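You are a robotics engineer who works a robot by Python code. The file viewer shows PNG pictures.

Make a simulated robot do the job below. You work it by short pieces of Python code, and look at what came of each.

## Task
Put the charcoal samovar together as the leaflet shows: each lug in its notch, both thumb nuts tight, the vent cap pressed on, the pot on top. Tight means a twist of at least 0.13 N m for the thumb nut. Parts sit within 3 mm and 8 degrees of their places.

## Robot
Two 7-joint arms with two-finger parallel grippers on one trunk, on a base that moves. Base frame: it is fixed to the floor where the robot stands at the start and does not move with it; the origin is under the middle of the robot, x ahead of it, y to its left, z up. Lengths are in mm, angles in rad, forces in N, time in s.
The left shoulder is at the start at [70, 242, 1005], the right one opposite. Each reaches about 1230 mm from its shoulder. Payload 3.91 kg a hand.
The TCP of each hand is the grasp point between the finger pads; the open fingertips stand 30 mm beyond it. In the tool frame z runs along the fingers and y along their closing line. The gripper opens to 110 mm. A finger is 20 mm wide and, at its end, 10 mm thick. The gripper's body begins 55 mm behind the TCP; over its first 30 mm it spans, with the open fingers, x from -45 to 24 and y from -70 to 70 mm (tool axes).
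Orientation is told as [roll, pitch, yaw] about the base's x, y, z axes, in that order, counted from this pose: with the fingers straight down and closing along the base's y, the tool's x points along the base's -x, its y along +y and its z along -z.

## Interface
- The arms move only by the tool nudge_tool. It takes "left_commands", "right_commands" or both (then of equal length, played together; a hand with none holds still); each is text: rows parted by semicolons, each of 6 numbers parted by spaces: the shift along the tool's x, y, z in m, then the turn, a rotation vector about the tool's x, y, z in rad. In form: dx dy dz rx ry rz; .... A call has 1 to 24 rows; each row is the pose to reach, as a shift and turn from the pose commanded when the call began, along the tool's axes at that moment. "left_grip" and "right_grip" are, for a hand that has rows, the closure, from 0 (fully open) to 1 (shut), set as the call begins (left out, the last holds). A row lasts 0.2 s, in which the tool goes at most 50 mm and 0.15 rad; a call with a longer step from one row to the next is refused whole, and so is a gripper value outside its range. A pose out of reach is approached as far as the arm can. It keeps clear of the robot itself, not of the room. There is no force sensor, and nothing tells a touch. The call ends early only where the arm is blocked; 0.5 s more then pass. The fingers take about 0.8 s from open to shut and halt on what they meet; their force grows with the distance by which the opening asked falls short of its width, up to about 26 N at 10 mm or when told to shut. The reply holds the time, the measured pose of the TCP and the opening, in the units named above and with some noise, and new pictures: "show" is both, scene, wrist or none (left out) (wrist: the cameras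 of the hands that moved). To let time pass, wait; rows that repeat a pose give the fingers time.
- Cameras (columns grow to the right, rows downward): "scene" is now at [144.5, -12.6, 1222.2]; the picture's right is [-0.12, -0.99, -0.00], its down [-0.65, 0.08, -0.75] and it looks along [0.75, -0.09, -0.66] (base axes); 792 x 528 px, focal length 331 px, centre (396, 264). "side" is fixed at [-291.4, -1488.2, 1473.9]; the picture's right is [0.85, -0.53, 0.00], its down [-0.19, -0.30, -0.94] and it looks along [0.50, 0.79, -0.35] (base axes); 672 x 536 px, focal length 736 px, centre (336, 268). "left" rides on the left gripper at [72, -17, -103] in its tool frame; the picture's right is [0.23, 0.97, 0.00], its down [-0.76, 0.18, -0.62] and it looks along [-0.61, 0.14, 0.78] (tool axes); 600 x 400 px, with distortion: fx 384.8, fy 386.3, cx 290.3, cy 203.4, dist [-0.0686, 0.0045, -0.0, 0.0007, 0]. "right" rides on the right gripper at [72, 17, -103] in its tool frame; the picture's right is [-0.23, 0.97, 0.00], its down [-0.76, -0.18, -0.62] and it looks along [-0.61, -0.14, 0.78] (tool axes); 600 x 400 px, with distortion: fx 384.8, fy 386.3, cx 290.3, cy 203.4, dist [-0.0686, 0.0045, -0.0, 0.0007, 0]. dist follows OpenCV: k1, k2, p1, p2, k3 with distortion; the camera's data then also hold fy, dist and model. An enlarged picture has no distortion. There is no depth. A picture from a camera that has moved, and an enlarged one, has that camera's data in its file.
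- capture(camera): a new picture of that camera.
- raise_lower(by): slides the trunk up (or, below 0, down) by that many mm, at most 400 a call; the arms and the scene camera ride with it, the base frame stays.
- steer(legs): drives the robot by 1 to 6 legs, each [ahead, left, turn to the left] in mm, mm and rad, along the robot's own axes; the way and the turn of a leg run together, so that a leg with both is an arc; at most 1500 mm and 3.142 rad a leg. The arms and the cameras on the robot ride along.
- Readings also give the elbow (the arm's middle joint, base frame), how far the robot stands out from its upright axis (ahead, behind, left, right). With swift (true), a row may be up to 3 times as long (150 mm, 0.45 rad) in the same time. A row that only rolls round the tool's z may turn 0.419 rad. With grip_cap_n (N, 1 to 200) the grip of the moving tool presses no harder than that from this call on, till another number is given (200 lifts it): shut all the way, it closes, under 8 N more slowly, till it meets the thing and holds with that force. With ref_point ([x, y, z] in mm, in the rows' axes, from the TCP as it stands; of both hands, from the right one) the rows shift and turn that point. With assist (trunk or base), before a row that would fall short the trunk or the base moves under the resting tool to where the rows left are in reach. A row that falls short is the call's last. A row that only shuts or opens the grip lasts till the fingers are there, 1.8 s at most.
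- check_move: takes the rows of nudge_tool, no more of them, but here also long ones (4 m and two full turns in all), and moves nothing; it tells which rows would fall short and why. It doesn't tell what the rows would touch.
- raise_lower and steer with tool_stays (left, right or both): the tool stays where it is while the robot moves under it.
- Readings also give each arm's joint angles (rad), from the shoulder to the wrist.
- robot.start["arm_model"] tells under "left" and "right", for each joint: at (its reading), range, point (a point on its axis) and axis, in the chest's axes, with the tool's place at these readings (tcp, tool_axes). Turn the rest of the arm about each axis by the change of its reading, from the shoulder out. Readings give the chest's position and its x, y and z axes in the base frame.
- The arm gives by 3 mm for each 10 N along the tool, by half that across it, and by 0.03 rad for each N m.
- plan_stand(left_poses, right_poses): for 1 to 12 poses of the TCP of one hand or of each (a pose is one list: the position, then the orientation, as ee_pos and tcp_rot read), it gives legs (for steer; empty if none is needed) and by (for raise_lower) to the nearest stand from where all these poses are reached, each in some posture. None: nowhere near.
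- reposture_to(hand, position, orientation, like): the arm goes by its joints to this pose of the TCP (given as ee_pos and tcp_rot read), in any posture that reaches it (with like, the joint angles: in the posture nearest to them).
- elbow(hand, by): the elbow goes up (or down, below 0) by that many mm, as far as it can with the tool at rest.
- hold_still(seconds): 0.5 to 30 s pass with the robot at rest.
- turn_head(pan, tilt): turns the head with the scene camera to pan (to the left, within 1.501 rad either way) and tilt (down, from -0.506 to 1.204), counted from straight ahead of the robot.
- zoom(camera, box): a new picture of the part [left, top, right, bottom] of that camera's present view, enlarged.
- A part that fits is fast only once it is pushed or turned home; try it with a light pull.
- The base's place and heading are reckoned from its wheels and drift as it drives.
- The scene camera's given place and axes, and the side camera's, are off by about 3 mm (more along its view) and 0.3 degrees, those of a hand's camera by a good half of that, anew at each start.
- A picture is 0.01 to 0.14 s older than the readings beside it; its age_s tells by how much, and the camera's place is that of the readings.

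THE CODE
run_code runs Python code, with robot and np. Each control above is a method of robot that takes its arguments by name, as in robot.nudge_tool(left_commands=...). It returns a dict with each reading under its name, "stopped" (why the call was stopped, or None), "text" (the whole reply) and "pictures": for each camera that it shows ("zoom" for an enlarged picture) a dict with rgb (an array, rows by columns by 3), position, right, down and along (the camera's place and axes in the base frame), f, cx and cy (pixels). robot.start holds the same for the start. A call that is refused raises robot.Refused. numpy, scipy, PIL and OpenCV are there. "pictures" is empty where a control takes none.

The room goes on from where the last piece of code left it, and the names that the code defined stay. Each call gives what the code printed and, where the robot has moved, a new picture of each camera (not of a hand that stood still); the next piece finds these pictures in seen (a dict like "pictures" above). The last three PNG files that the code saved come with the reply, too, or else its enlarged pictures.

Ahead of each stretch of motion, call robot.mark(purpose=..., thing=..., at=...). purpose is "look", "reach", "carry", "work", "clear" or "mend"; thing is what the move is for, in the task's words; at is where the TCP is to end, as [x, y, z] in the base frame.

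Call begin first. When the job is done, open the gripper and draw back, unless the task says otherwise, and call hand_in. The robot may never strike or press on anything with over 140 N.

Request:
begin()

```text
The code runs in /workdir/runs/start0.
clock: 0.0
left_ee_pos: [767.0, 124.4, 1105.8]
left_tcp_rot: [0.002, 0.0, 0.0]
left_gripper_width: 110.0
left_joint angles: [1.703, 0.593, -1.183, 1.665, -1.41, 2.012, -2.012]
left_elbow: [535.1, 515.9, 1080.2]
right_ee_pos: [652.7, -466.8, 1105.4]
right_tcp_rot: [0.001, -0.001, 0.001]
right_gripper_width: 110.1
right_joint angles: [-0.255, 2.196, 0.429, 1.861, 2.175, -1.496, 0.485]
right_elbow: [186.5, -672.7, 1317.4]
trunk travel left (down, up): [-450.0, 490.0]
robot x, y, heading: [3.2, 0.1, -0.004]
stands out: [828.0, 270.0, 609.0, 774.0]
chest position: [9.6, -1.9, 1004.6]
chest axes: [[1.0, 0.0, -0.0087], [0.0, 1.0, 0.0019], [0.0087, -0.0019, 1.0]]
head pan, tilt: [-0.122, 0.71]
at 0 s; pictures: scene, right, left, side
```

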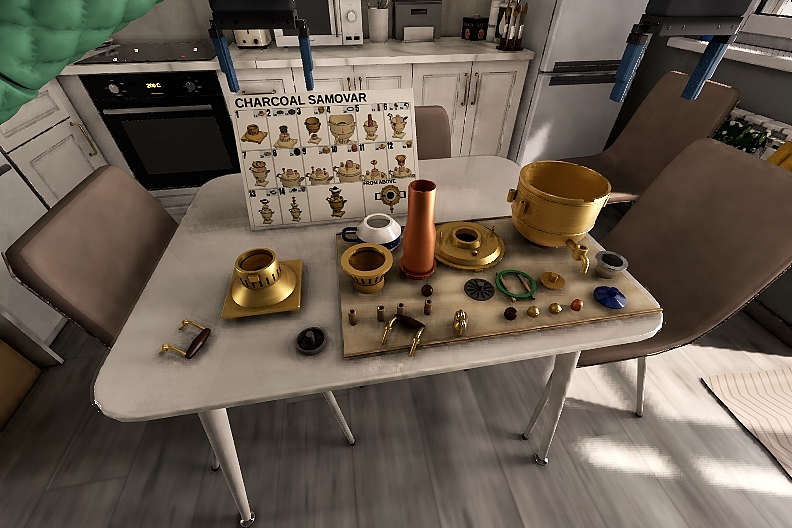

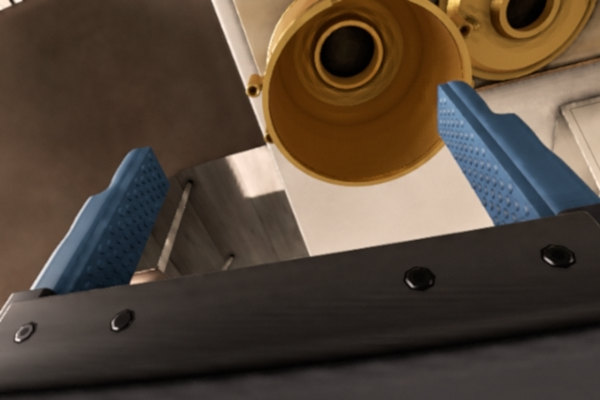

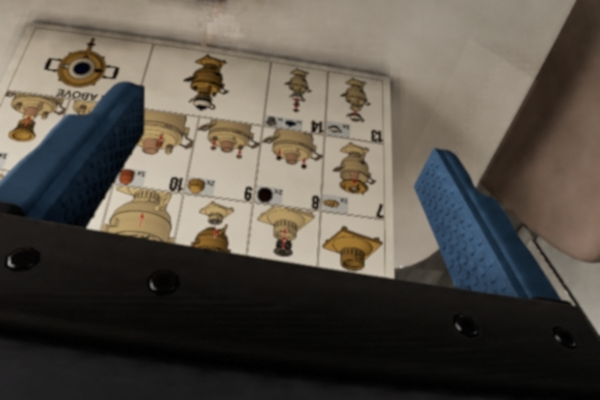

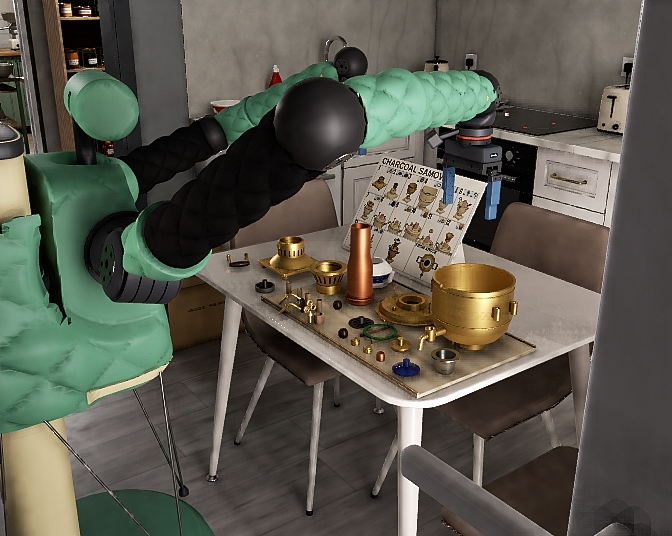

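```python
from PIL import Image
import os
print(os.getcwd())
def save(p,name):
    Image.fromarray(np.asarray(p['rgb']).astype(np.uint8)).save(name)
def zoom(cam,box,name=None):
    r=robot.zoom(camera=cam,box=box)
    p=r['pictures']['zoom']
    if name: save(p,name)
    return p
p=zoom('scene',[228,85,418,235],'leaf.png'); print(p['rgb'].shape, {k:v for k,v in p.items() if k!='rgb'})
p=zoom('scene',[230,100,330,170],'leaf1.png')
p=zoom('scene',[320,95,420,165],'leaf2.png')
print(robot.start.keys())
```

```text
/workdir/runs/start0
(528, 792, 3) {'position': array([ 144.5,  -12.6, 1222.2]), 'right': array([-1.222e-01, -9.925e-01, -8.000e-04]), 'down': array([-0.6535,  0.0811, -0.7525]), 'along': array([ 0.747 , -0.0915, -0.6585]), 'f': 1166.4, 'cx': 653.0, 'cy': 630.1, 'age_s': 0.045}
dict_keys(['stopped', 'text', 'clock', 'left_ee_pos', 'left_tcp_rot', 'left_gripper_width', 'left_joint angles', 'left_elbow', 'right_ee_pos', 'right_tcp_rot', 'right_gripper_width', 'right_joint angles', 'right_elbow', 'trunk travel left (down, up)', 'robot x, y, heading', 'stands out', 'chest position', 'chest axes', 'head pan, tilt', 'pictures', 'arm_model'])
at 0 s; pictures: leaf.png, leaf1.png, leaf2.png
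```

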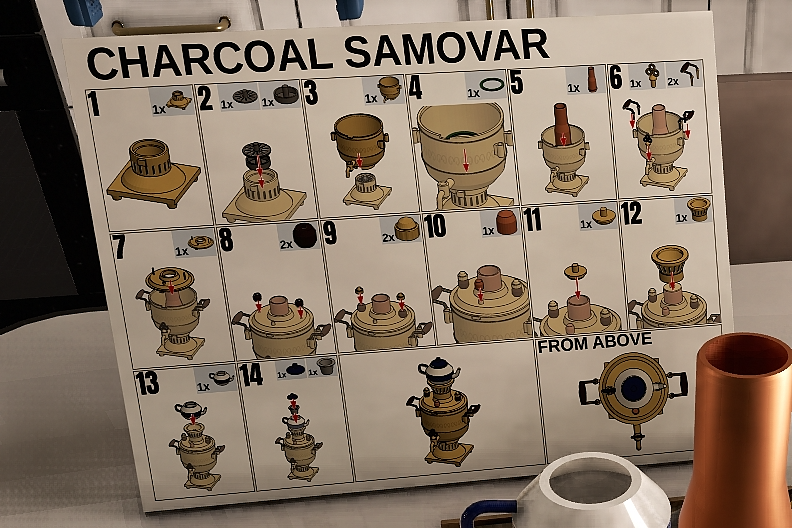

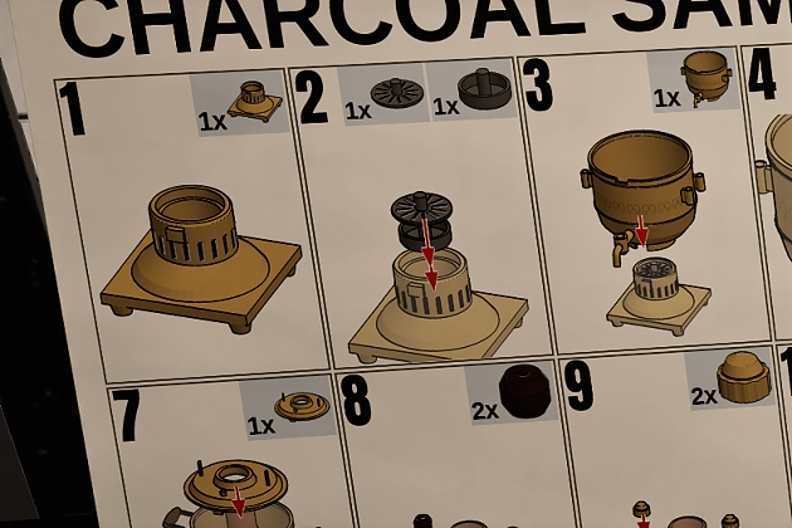

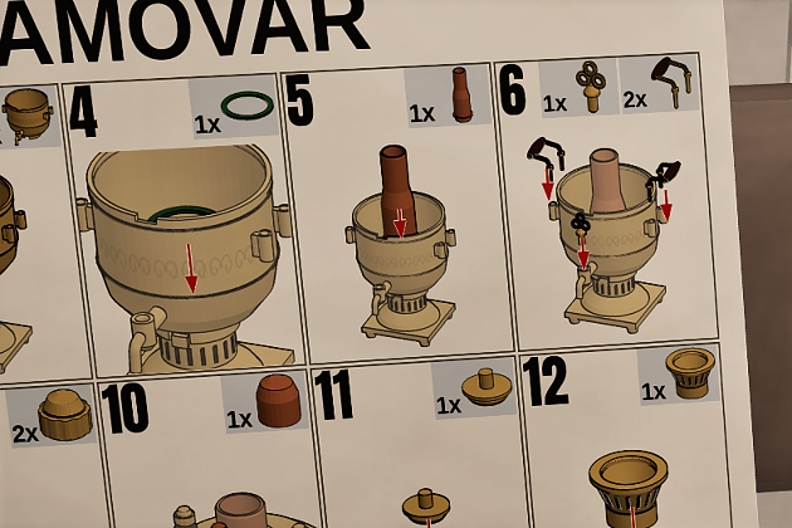

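```python
p=zoom('scene',[238,142,328,198],'leaf1.png')
p=zoom('scene',[325,135,420,192],'leaf2.png')
p=zoom('scene',[245,180,335,232],'leaf3.png')
```

```text
at 0 s; pictures: leaf1.png, leaf2.png, leaf3.png
```

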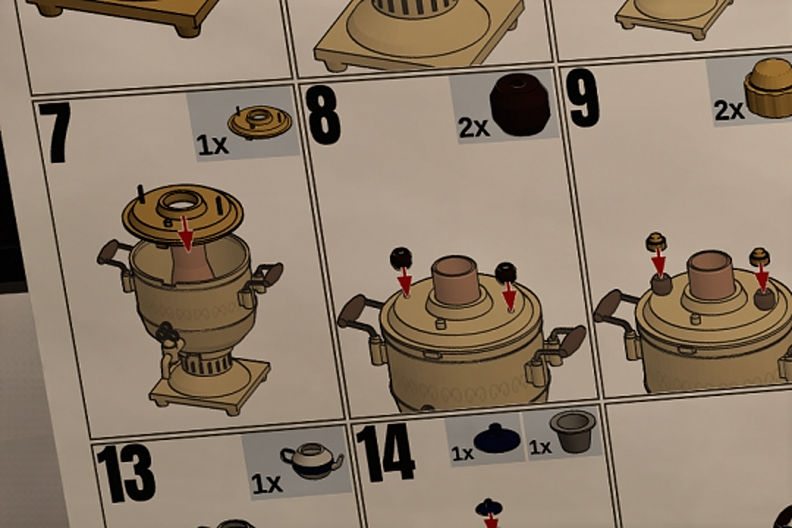

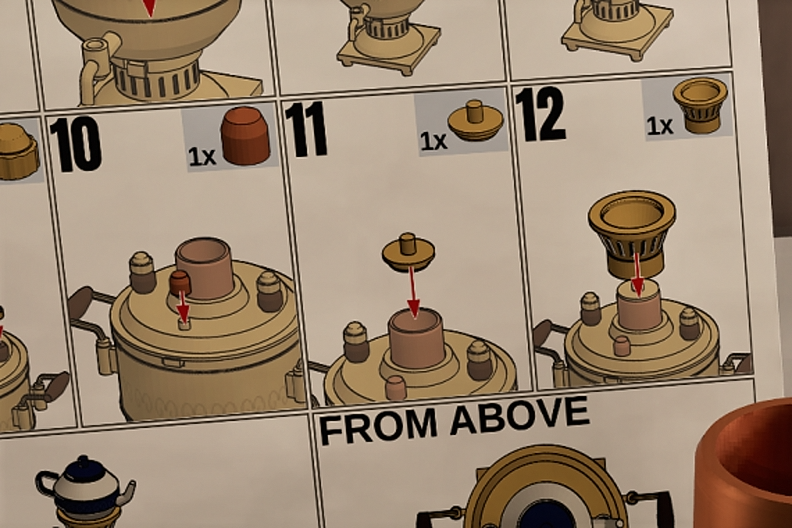

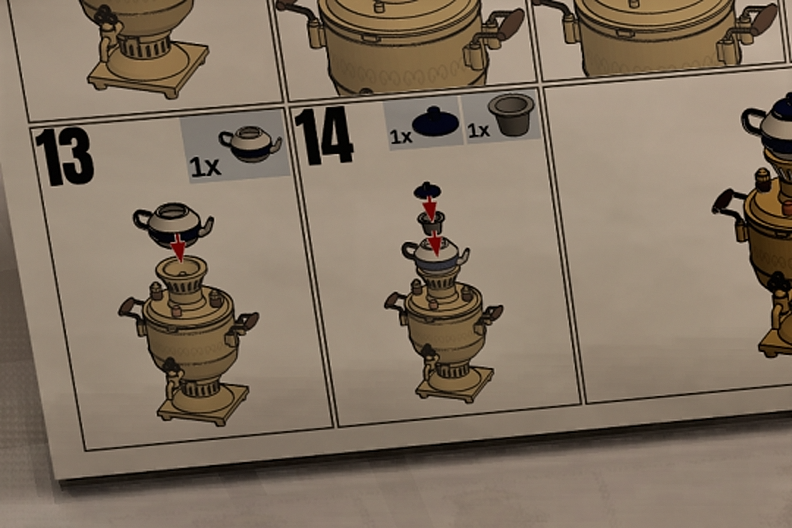

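```python
p=zoom('scene',[315,175,415,228],'leaf1.png')
p=zoom('scene',[330,160,650,370],'leaf2.png')
p=zoom('scene',[140,220,350,380],'leaf3.png')
```

```text
at 0 s; pictures: leaf1.png, leaf2.png, leaf3.png
```

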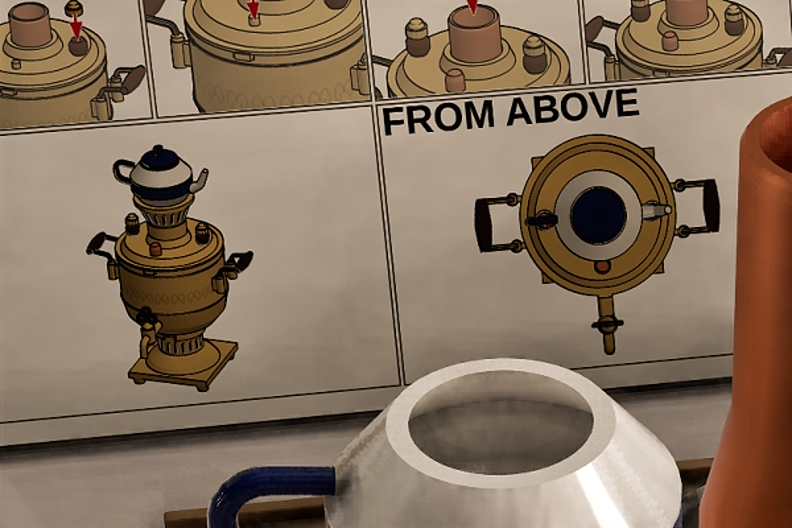

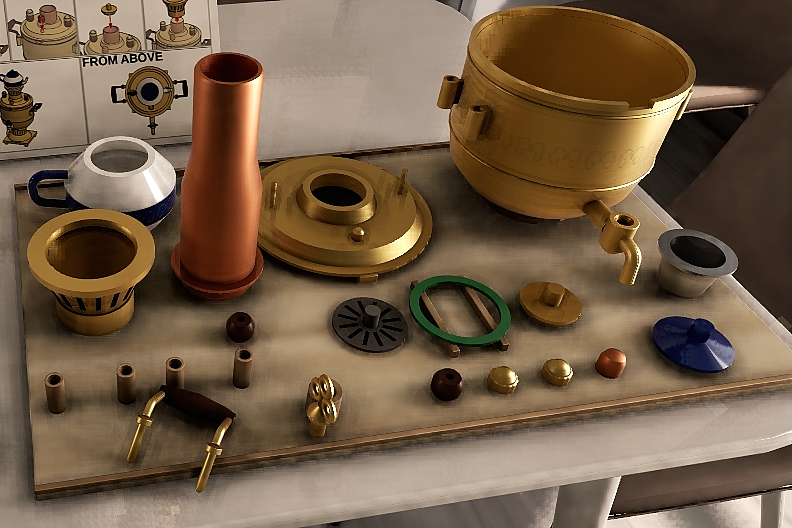

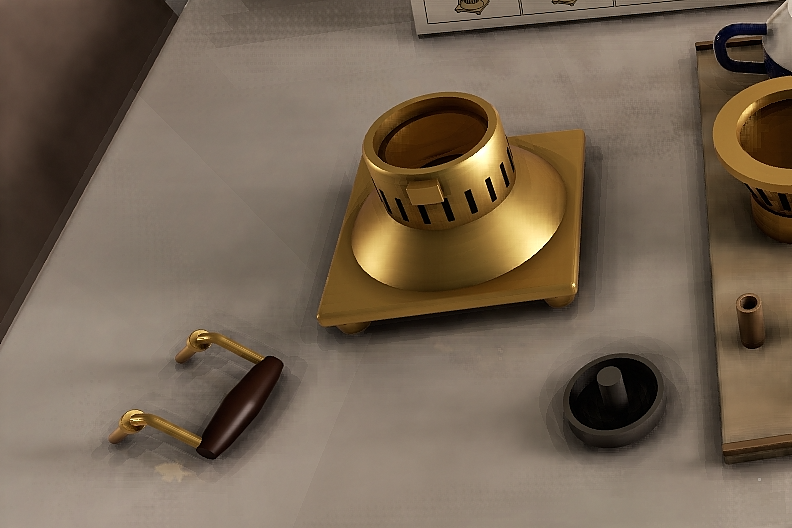

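```python
p=zoom('side',[215,215,545,415],'a.png');print(p['rgb'].shape)
p=zoom('side',[220,225,350,330],'b.png')
p=zoom('side',[265,270,395,375],'c.png')
```

```text
(536, 672, 3)
at 0 s; pictures: a.png, b.png, c.png
```

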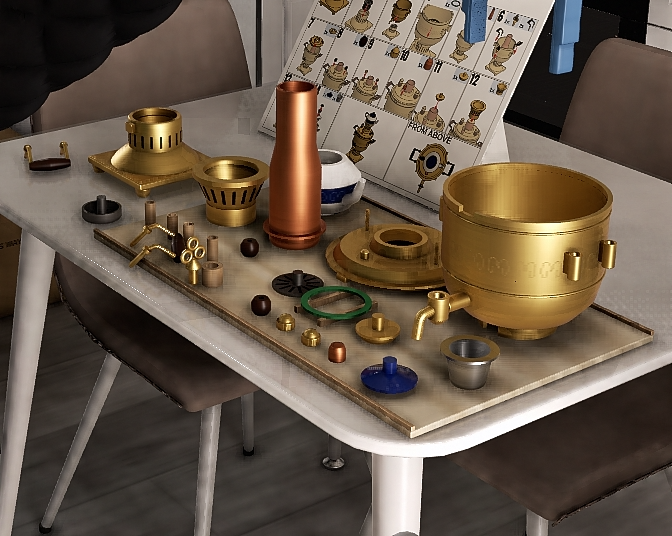

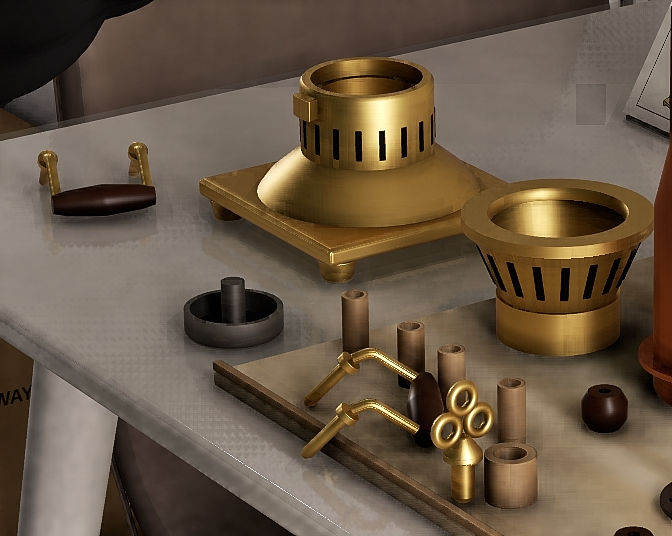

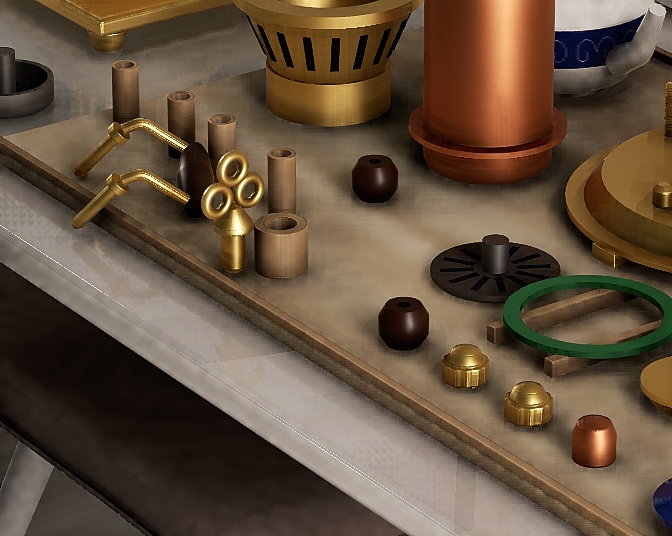

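```python
p=zoom('scene',[340,290,480,370],'a.png')
p=zoom('scene',[145,300,235,370],'b.png')
p=zoom('side',[400,250,540,395],'c.png')
```

```text
at 0 s; pictures: a.png, b.png, c.png
```

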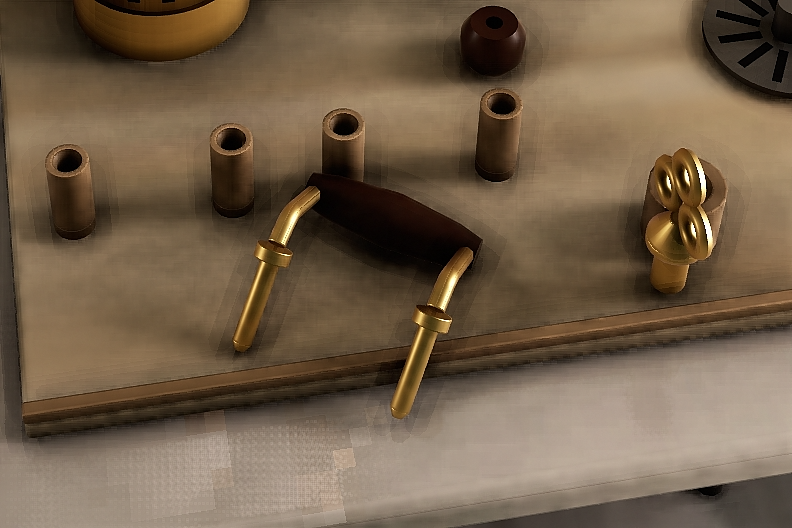

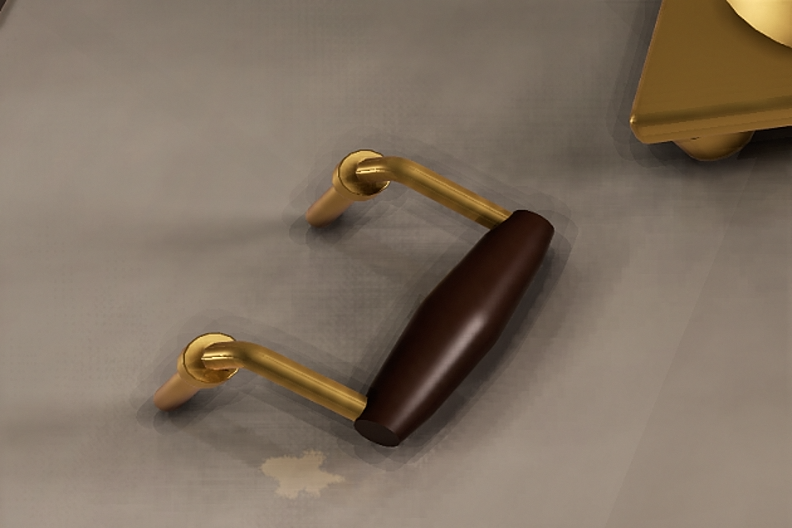

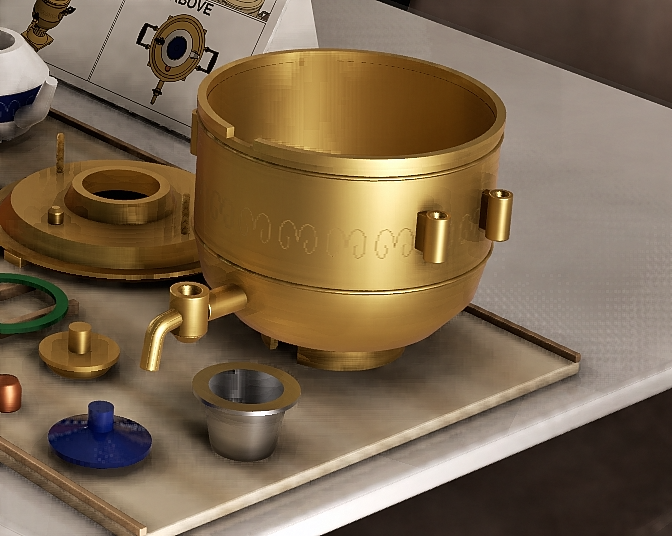

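```python
import cv2, pickle
from scipy.spatial.transform import Rotation as Rot
from scipy.optimize import least_squares
np.set_printoptions(precision=3,suppress=True,linewidth=160)
Z={}
def zm(cam,box,key,name=None):
    p=robot.zoom(camera=cam,box=[int(round(b)) for b in box])['pictures']['zoom']; p['cam']=cam
    Z[key]=p
    if name: save(p,name)
    return p
def camR(p): return np.array([p['right'],p['down'],p['along']],float).T
def ray(p,u,v):
    if 'dist' in p and p.get('dist') is not None:
        K=np.array([[p['f'],0,p['cx']],[0,p.get('fy',p['f']),p['cy']],[0,0,1.]])
        x=cv2.undistortPoints(np.array([[[u,v]]],float),K,np.array(p['dist'],float))[0,0]
    else: x=[(u-p['cx'])/p['f'],(v-p['cy'])/p['f']]
    d=camR(p)@np.array([x[0],x[1],1.]); return np.array(p['position'],float),d/np.linalg.norm(d)
def onz(p,u,v,z):
    o,d=ray(p,u,v); return o+d*(z-o[2])/d[2]
def proj(p,X):
    X=np.atleast_2d(X); c=(X-np.array(p['position']))@camR(p)
    x=c[:,0]/c[:,2]; y=c[:,1]/c[:,2]
    if 'dist' in p and p.get('dist') is not None:
        k1,k2,p1,p2,k3=p['dist']; r2=x*x+y*y; s=1+k1*r2+k2*r2**2+k3*r2**3
        x,y=x*s+2*p1*x*y+p2*(r2+2*x*x), y*s+p1*(r2+2*y*y)+2*p2*x*y
        return np.c_[x*p['f']+p['cx'],y*p.get('fy',p['f'])+p['cy']]
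    return np.c_[x*p['f']+p['cx'],y*p['f']+p['cy']]
def tri(*obs):
    A=np.zeros((3,3));b=np.zeros(3);rs=[]
    for p,u,v in obs:
        o,d=ray(p,u,v);M=np.eye(3)-np.outer(d,d);A+=M;b+=M@o;rs.append((o,d))
    X=np.linalg.solve(A,b)
    return X,[round(float(np.linalg.norm(np.cross(X-o,d))),2) for o,d in rs]
S0=robot.start['pictures']
for k in S0: print(k,{a:b for a,b in S0[k].items() if a!='rgb'})
print(robot.start['arm_model'])
zm('scene',[200,238,332,326],'base_s','a.png')
zm('side',[235,212,347,301],'base_d','b.png')
zm('scene',[480,150,660,285],'body_s','c.png')
```

```text
scene {'position': array([ 144.5,  -12.6, 1222.2]), 'right': array([-0.122, -0.993, -0.001]), 'down': array([-0.653,  0.081, -0.752]), 'along': array([ 0.747, -0.091, -0.658]), 'f': 331.4, 'cx': 396.0, 'cy': 264.0, 'age_s': 0.045}
right {'position': array([ 579.7, -451.8, 1208.3]), 'right': array([0.227, 0.974, 0.003]), 'down': array([ 0.762, -0.179,  0.623]), 'along': array([ 0.607, -0.139, -0.782]), 'f': 384.8, 'cx': 290.3, 'cy': 203.4, 'fy': 386.3, 'dist': array([-0.069,  0.004, -0.   ,  0.001,  0.   ]), 'model': 'radial', 'age_s': 0.036}
left {'position': array([ 694.1,  108.2, 1208.4]), 'right': array([-0.228,  0.974,  0.002]), 'down': array([0.762, 0.177, 0.623]), 'along': array([ 0.606,  0.143, -0.783]), 'f': 384.8, 'cx': 290.3, 'cy': 203.4, 'fy': 386.3, 'dist': array([-0.069,  0.004, -0.   ,  0.001,  0.   ]), 'model': 'radial', 'age_s': 0.049}
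side {'position': array([ -291.4, -1488.2,  1473.9]), 'right': array([ 0.846, -0.533,  0.   ]), 'down': array([-0.188, -0.298, -0.936]), 'along': array([ 0.498,  0.792, -0.353]), 'f': 736.3, 'cx': 336.0, 'cy': 268.0, 'age_s': 0.031}
{'left': {'at': [1.70344, 0.59341, -1.18333, 1.66522, -1.41023, 2.01219, -2.01324], 'range': [[-1.15192, 2.96706], [-0.40143, 2.56563], [-2.56563, 2.56563], [0.03491, 2.51327], [-2.86234, 2.86234], [-2.00713, 2.00713], [-3.00197, 3.00197]], 'point': [[61.3, 157.8, 1.0], [61.3, 244.4, 0.8], [194.5, 335.2, 19.6], [522.2, 518.5, 80.0], [614.8, 406.1, 155.5], [743.8, 129.1, 303.3], [744.7, 129.0, 248.3]], 'axis': [[0.0, -1.0, 0.0019], [-0.1409, 0.0019, 0.99], [-0.8207, -0.5594, -0.1157], [0.3396, -0.3149, -0.8863], [-0.38, 0.816, -0.4356], [0.9036, 0.4281, 0.0138], [-0.0165, 0.0025, 0.9999]], 'slides': [False, False, False, False, False, False, False], 'tcp': [747.0, 128.7, 113.4], 'tool_axes': [[-0.9999, 0.0, -0.0165], [0.0, 1.0, -0.0025], [0.0165, -0.0025, -0.9999]]}, 'right': {'at': [-0.25464, 2.1965, 0.42883, 1.86122, 2.17538, -1.49487, 0.4859], 'range': [[-1.15192, 2.96706], [-0.40143, 2.56563], [-2.56563, 2.56563], [0.03491, 2.51327], [-2.86234, 2.86234], [-2.00713, 2.00713], [-3.00197, 3.00197]], 'point': [[61.3, -154.0, 1.6], [61.3, -240.6, 1.7], [84.4, -371.9, 94.1], [174.2, -669.3, 313.6], [330.6, -621.2, 325.0], [630.3, -463.3, 303.8], [631.2, -463.4, 248.8]], 'axis': [[0.0, -1.0, 0.0019], [-0.9699, 0.0005, 0.2435], [0.1426, -0.8095, 0.5695], [-0.2238, 0.5341, 0.8152], [0.883, 0.4653, -0.0624], [0.4667, -0.8843, 0.0103], [0.0167, -0.0029, -0.9999]], 'slides': [False, False, False, False, False, False, False], 'tcp': [633.5, -463.8, 113.9], 'tool_axes': [[-0.9999, 0.0002, -0.0167], [0.0002, 1.0, -0.0029], [0.0167, -0.0029, -0.9999]]}}
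at 0 s; pictures: a.png, b.png, c.png
```

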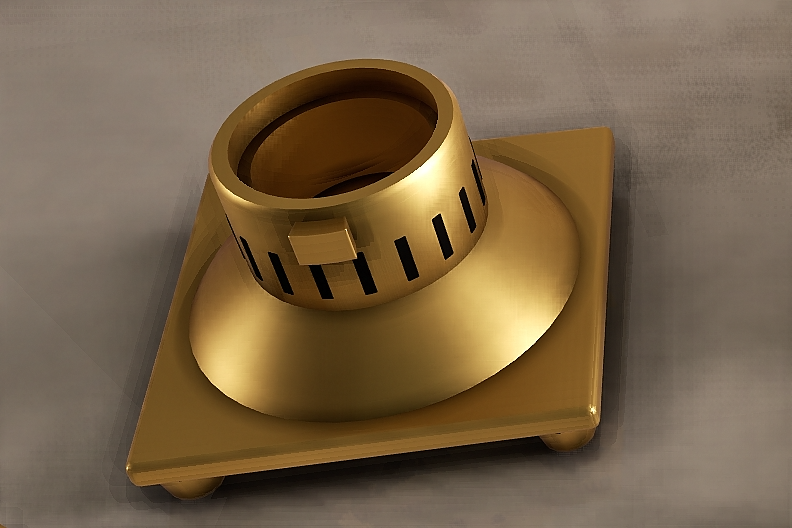

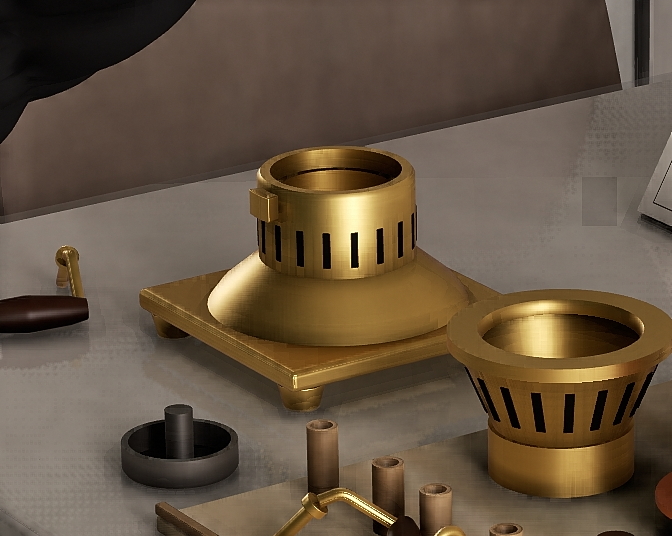

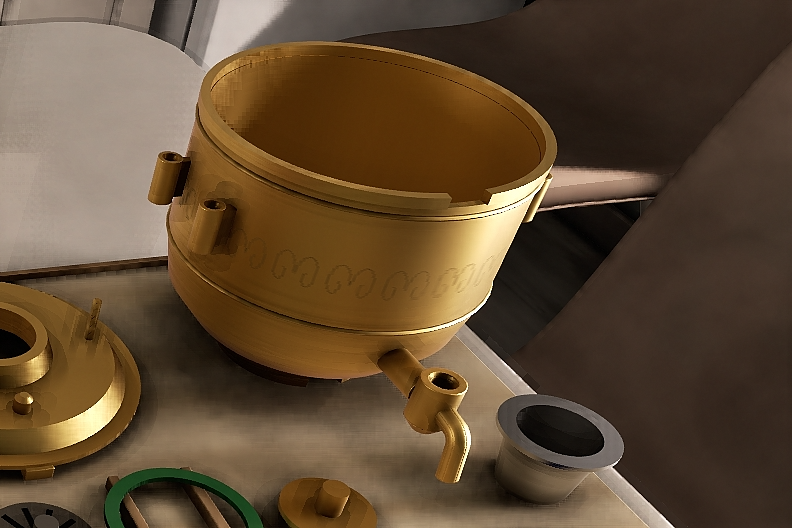

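```python
zm('scene',[280,290,412,378],'A_s','a.png')
zm('scene',[450,250,582,338],'B_s','b.png')
zm('scene',[530,240,662,328],'C_s','c.png')
```

```text
at 0 s; pictures: a.png, b.png, c.png
```

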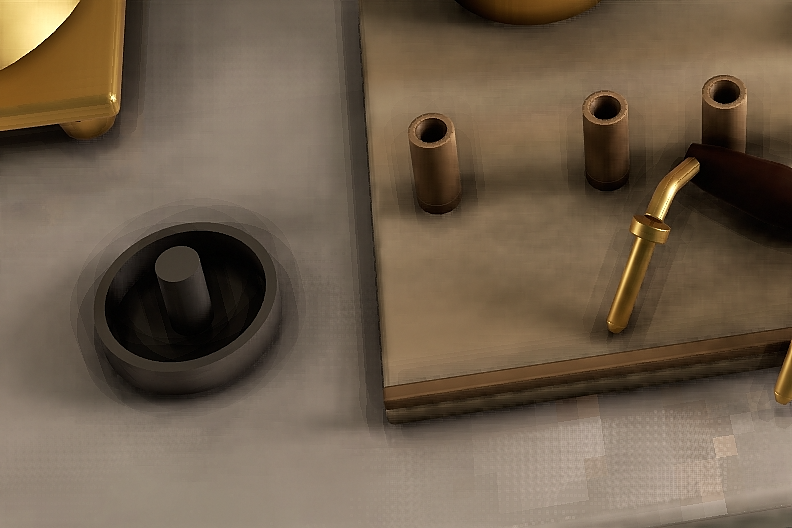

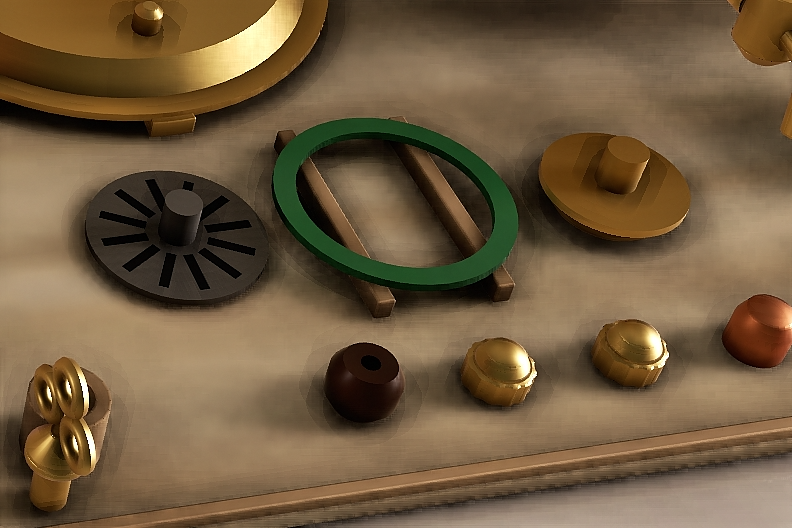

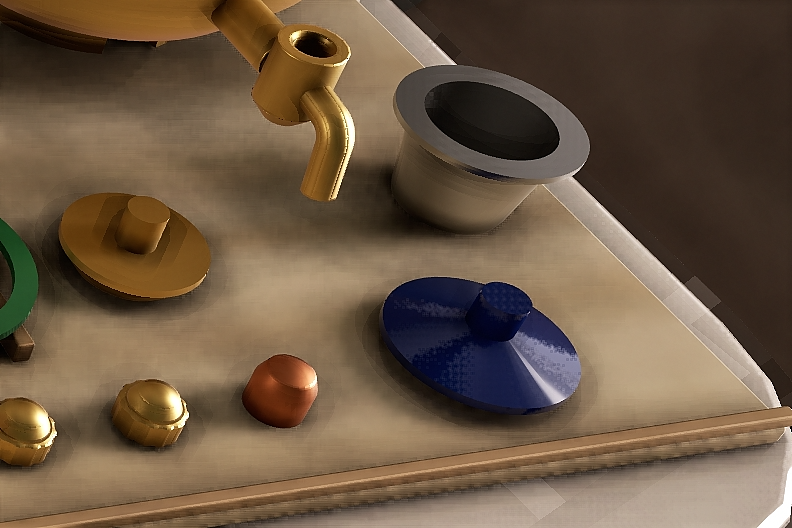

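```python
zm('side',[245,260,357,349],'A_d','a.png')
zm('side',[325,285,437,374],'B_d','b.png')
zm('side',[375,310,487,399],'C_d','c.png')
```

```text
at 0 s; pictures: a.png, b.png, c.png
```

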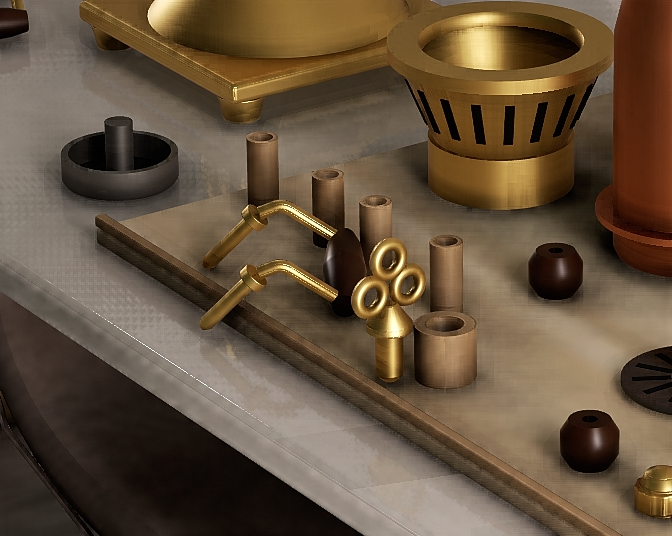

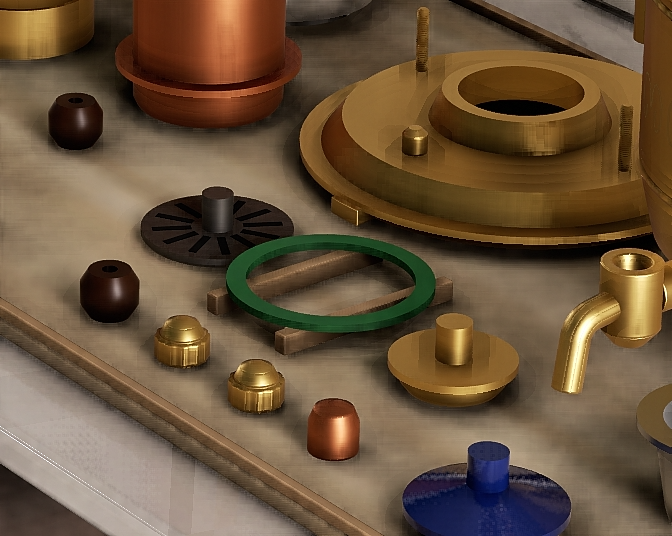

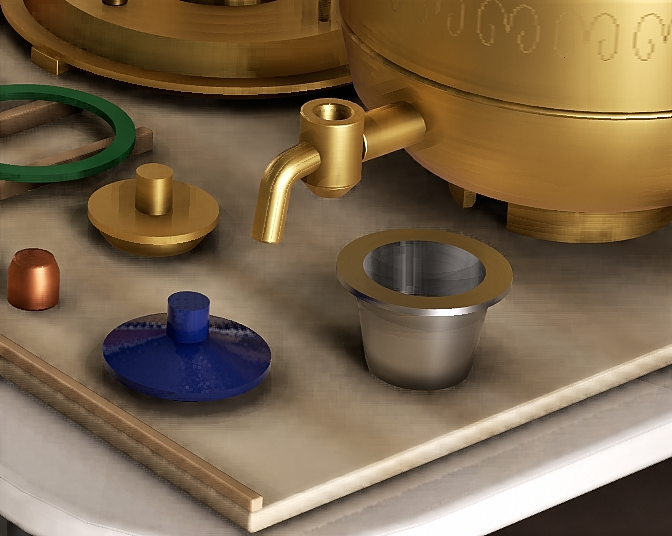

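```python
zm('scene',[400,200,532,288],'L_s','a.png')
zm('scene',[320,170,500,295],'P_s','b.png')
zm('side',[305,210,445,335],'P_d','c.png')
```

```text
at 0 s; pictures: a.png, b.png, c.png
```

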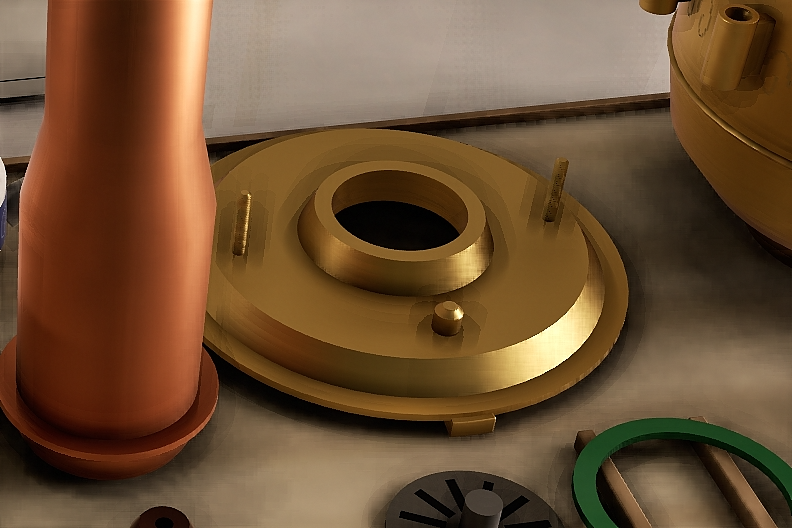

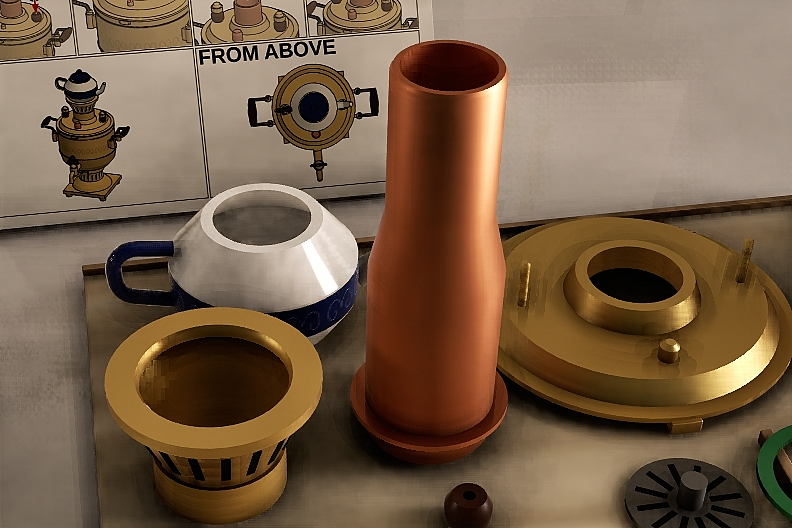

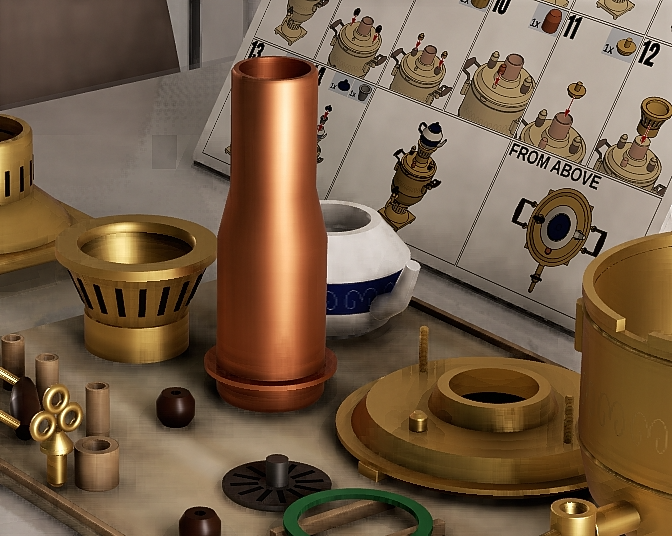

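```python
corr={
'pan':(('A_s',178,264),('A_d',118.5,121)),
'peg1':(('A_s',431,130),('A_d',262,137)),
'peg2':(('A_s',605,106),('A_d',328,174)),
'peg3':(('A_s',724,91),('A_d',376,200)),
'grate':(('B_s',183,202),('B_d',218,192)),
'damper':(('B_s',628,150),('B_d',454.5,321)),
'knob1':(('B_s',371,362),('B_d',110,268)),
'knob2':(('P_s',468,494),('B_d',76,100)),
'potlid':(('C_s',506,297),('C_d',188.5,300)),
'tap':(('C_s',314,44),('C_d',332,110)),
'ventpost':(('L_s',449,309),('B_d',415,130)),
'studL':(('L_s',246,193),('B_d',423,9)),
'studR':(('L_s',562,160),('B_d',627,107)),
'chim':(('P_s',453,66),('P_d',275,69)),
'base':(('base_s',331,130),('base_d',336,170)),
'strainer':(('C_s',491,121),('C_d',424,268)),
'crown':(('P_s',214,376),('P_d',135.5,246)),
'lid':(('L_s',400,205),('B_d',521,88)),
'baseFR':(('base_s',597,412),('base_d',295,377)),
'baseFL':(('base_s',129,468),('base_d',141,292)),
'vent':(('C_s',292,372),('B_d',333,408)),
}
for k,(a,b) in corr.items():
    print(k,*tri((Z[a[0]],*a[1:]),(Z[b[0]],*b[1:])))
```

```text
pan [486.29   86.195 783.892] [1.49, 1.49]
peg1 [517.544  16.827 793.187] [1.13, 1.13]
peg2 [520.91  -32.521 792.847] [0.97, 0.97]
peg3 [523.108 -66.991 792.699] [0.52, 0.52]
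grate [ 570.784 -226.491  779.561] [0.15, 0.15]
damper [ 571.453 -373.344  785.51 ] [0.84, 0.84]
knob1 [ 500.251 -260.389  779.192] [0.28, 0.28]
knob2 [ 572.811 -123.632  780.279] [0.69, 0.69]
potlid [ 519.143 -461.148  788.087] [1.17, 1.17]
tap [ 601.386 -431.937  824.751] [1.19, 1.19]
ventpost [ 653.477 -239.198  790.496] [0.24, 0.24]
studL [ 702.719 -177.363  809.303] [0.21, 0.21]
studR [ 710.696 -296.314  808.04 ] [0.02, 0.02]
chim [ 638.86  -119.63   955.749] [0.04, 0.04]
base [615.745 180.084 841.701] [1.67, 1.67]
strainer [ 588.437 -497.646  796.479] [1.45, 1.45]
crown [613.239 -15.938 825.407] [1.25, 1.25]
lid [ 706.986 -236.617  795.508] [0.35, 0.35]
baseFR [554.954 110.058 776.462] [1.33, 1.33]
baseFL [546.376 240.625 778.286] [2.61, 2.61]
vent [ 507.505 -389.864  776.077] [0.79, 0.79]
at 0 s; pictures: none, as the robot has not moved
```

```python
zm('scene',[195,10,327,98],'fL_s','a.png')
zm('scene',[595,20,727,108],'fR_s','b.png')
zm('side',[420,135,532,224],'fR_d','c.png')
print(robot.start['text'])
```

```text
clock: 0.0
left_ee_pos: [767.0, 124.4, 1105.8]
left_tcp_rot: [0.002, 0.0, 0.0]
left_gripper_width: 110.0
left_joint angles: [1.703, 0.593, -1.183, 1.665, -1.41, 2.012, -2.012]
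left_elbow: [535.1, 515.9, 1080.2]
right_ee_pos: [652.7, -466.8, 1105.4]
right_tcp_rot: [0.001, -0.001, 0.001]
right_gripper_width: 110.1
right_joint angles: [-0.255, 2.196, 0.429, 1.861, 2.175, -1.496, 0.485]
right_elbow: [186.5, -672.7, 1317.4]
trunk travel left (down, up): [-450.0, 490.0]
robot x, y, heading: [3.2, 0.1, -0.004]
stands out: [828.0, 270.0, 609.0, 774.0]
chest position: [9.6, -1.9, 1004.6]
chest axes: [[1.0, 0.0, -0.0087], [0.0, 1.0, 0.0019], [0.0087, -0.0019, 1.0]]
head pan, tilt: [-0.122, 0.71]
at 0 s; pictures: a.png, b.png, c.png
```

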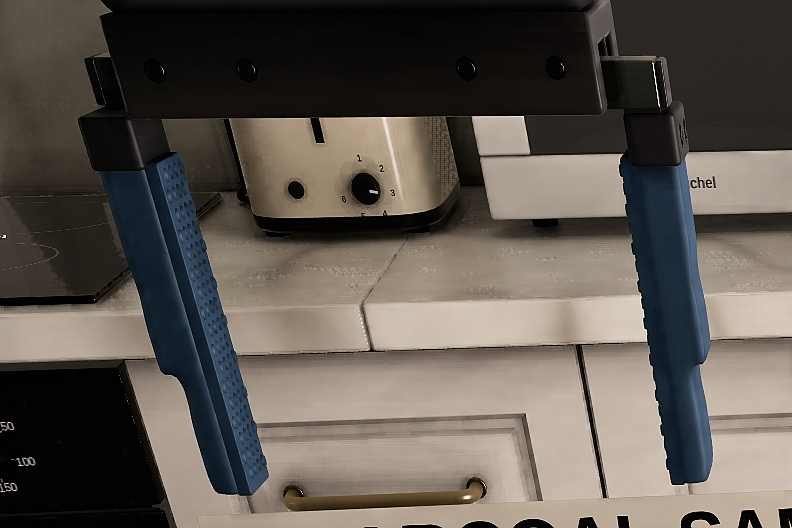

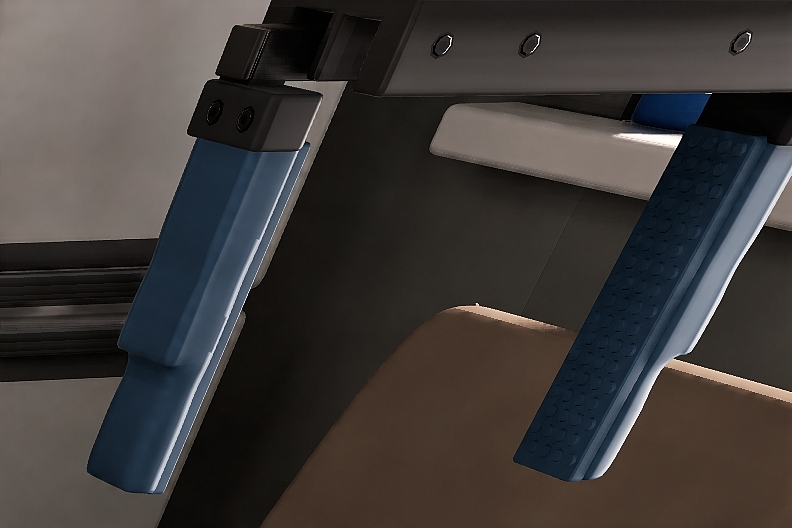

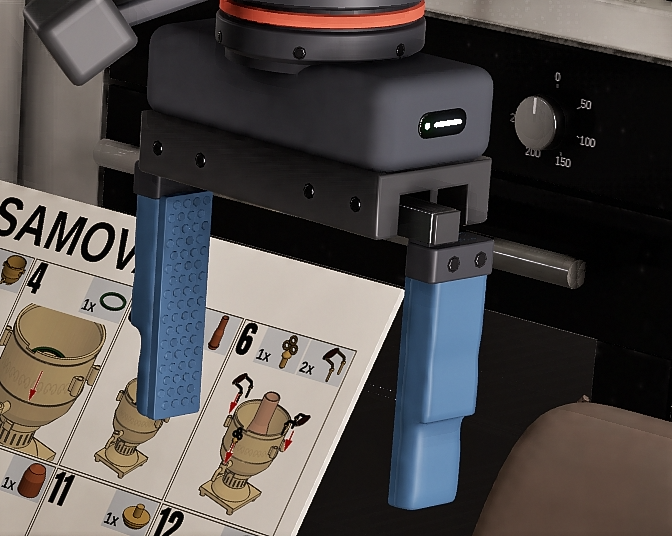

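```python
zm('right',[220,0,520,200],'body_r','a.png')
zm('right',[60,120,260,253],'fr1','b.png')
zm('right',[390,60,590,193],'fr2','c.png')
print({k:v for k,v in Z['fr2'].items() if k!='rgb'},Z['fr2']['rgb'].shape)
```

```text
{'position': array([ 579.7, -451.8, 1208.3]), 'right': array([0.227, 0.974, 0.003]), 'down': array([ 0.762, -0.179,  0.623]), 'along': array([ 0.607, -0.139, -0.782]), 'f': 1069.2, 'cx': -278.3, 'cy': 421.7, 'age_s': 0.036, 'cam': 'right'} (396, 600, 3)
at 0 s; pictures: a.png, b.png, c.png
```

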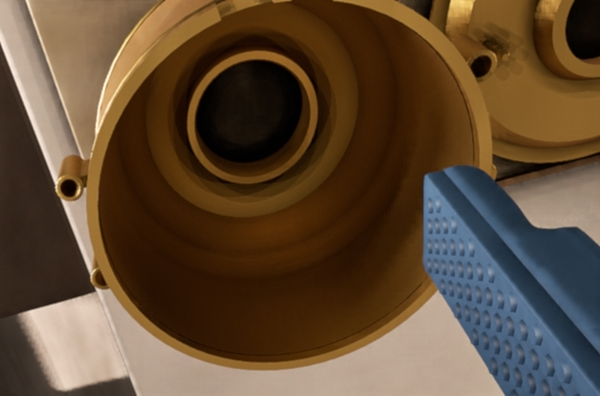

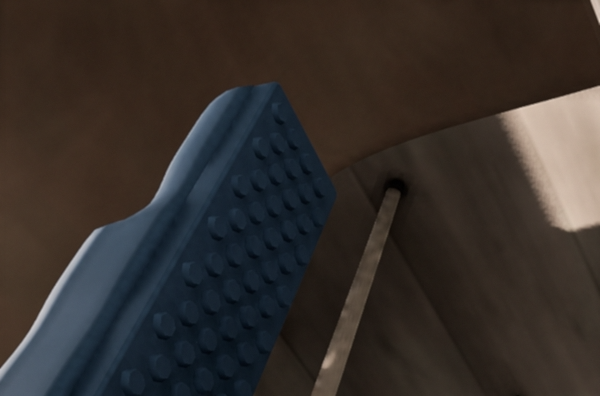

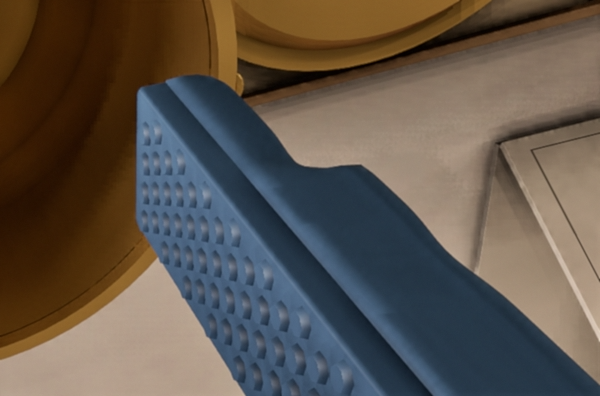

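```python
R0=np.diag([-1.,1.,-1.])
def rpy2R(r): return Rot.from_euler('xyz',r).as_matrix()@R0
def R2rpy(R): return Rot.from_matrix(R@R0.T).as_euler('xyz')
def pose(r,h): return np.array(r[h+'_ee_pos'],float),rpy2R(r[h+'_tcp_rot'])
last=robot.start
def tool2w(P,X): return P[0]+np.atleast_2d(X)@P[1].T
cs=np.array([[sx*10,sy*55,30] for sy in(1,-1) for sx in (1,-1)],float)
print(cs)
for key,h in (('fL_s','left'),('fR_s','right'),('fR_d','right'),('fr1','right'),('fr2','right')):
    print(key,proj(Z[key],tool2w(pose(last,h),cs)).round(1).tolist())
# gripper shape from side + scene
PR=pose(last,'right')
def totool(P,X): return (np.atleast_2d(X)-P[0])@P[1]
# screws
print(totool(PR,tri((Z['fR_s'],443,45),(Z['fR_d'],158,148))[0]),tri((Z['fR_s'],443,45),(Z['fR_d'],158,148))[1])
print(totool(PR,tri((Z['fR_s'],531,44),(Z['fR_d'],200,160))[0]),tri((Z['fR_s'],531,44),(Z['fR_d'],200,160))[1])
print(totool(PR,tri((Z['fR_s'],742,42),(Z['fR_d'],308,191))[0]),tri((Z['fR_s'],742,42),(Z['fR_d'],308,191))[1])
for u,v in ((25,332),(122,321),(419,278),(558,256)):
    o,d=ray(S0['right'],u,v); ot=totool(PR,o)[0]; dt=d@PR[1]
    print([ (ot+dt*(x-ot[0])/dt[0]).round(1) for x in (22,24)])
```

```text
[[ 10.  55.  30.]
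 [-10.  55.  30.]
 [ 10. -55.  30.]
 [-10. -55.  30.]]
fL_s [[222.3, 505.9], [240.1, 486.4], [637.8, 493.1], [644.3, 474.3]]
fR_s [[125.8, 490.2], [78.5, 468.1], [520.6, 475.1], [463.2, 453.9]]
fR_d [[153.6, 423.4], [200.0, 414.6], [384.3, 505.7], [432.0, 495.7]]
fr1 [[1118.6, -94.0], [1117.6, 48.1], [289.5, 85.3], [349.8, 200.9]]
fr2 [[134.9, 93.6], [134.0, 229.9], [-660.2, 265.6], [-602.3, 376.4]]
[[ 28.853  38.469 -65.787]] [1.58, 1.58]
[[ 29.207  17.869 -65.79 ]] [1.62, 1.62]
[[ 29.735 -32.574 -65.665]] [1.69, 1.69]
[array([ 22. , -49.9, -62.1]), array([ 24. , -47.3, -63.7])]
[array([ 22. , -28.1, -62.4]), array([ 24. , -26.4, -64. ])]
[array([ 22. ,  24.6, -62.5]), array([ 24. ,  24.2, -64.1])]
[array([ 22. ,  46.3, -62.7]), array([ 24. ,  45. , -64.3])]
at 0 s; pictures: none, as the robot has not moved
```

```python
zm('left',[20,50,220,183],'fl1','a.png')
zm('left',[360,120,560,253],'fl2','b.png')
zm('left',[0,0,420,280],'leaf_l','c.png')
```

```text
at 0 s; pictures: a.png, b.png, c.png
```

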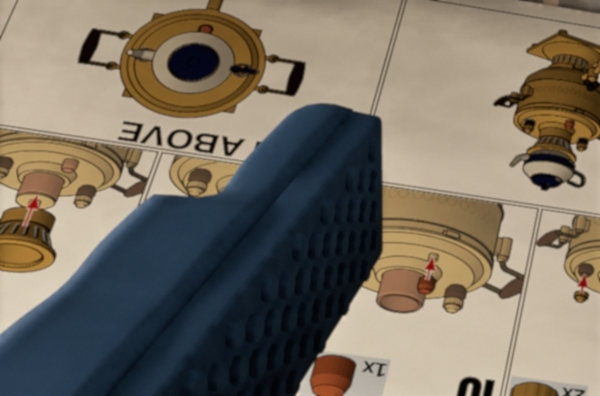

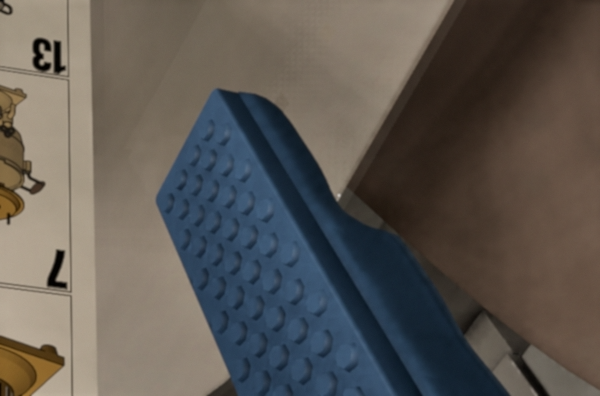

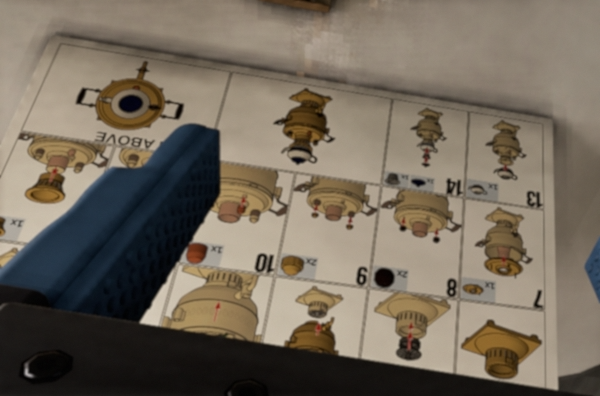

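```python
zm('left',[35,30,135,97],'above_l','a.png')
zm('side',[405,245,545,365],'body_d','b.png')
zm('scene',[365,176,415,220],'above_s','c.png')
```

```text
at 0 s; pictures: a.png, b.png, c.png
```

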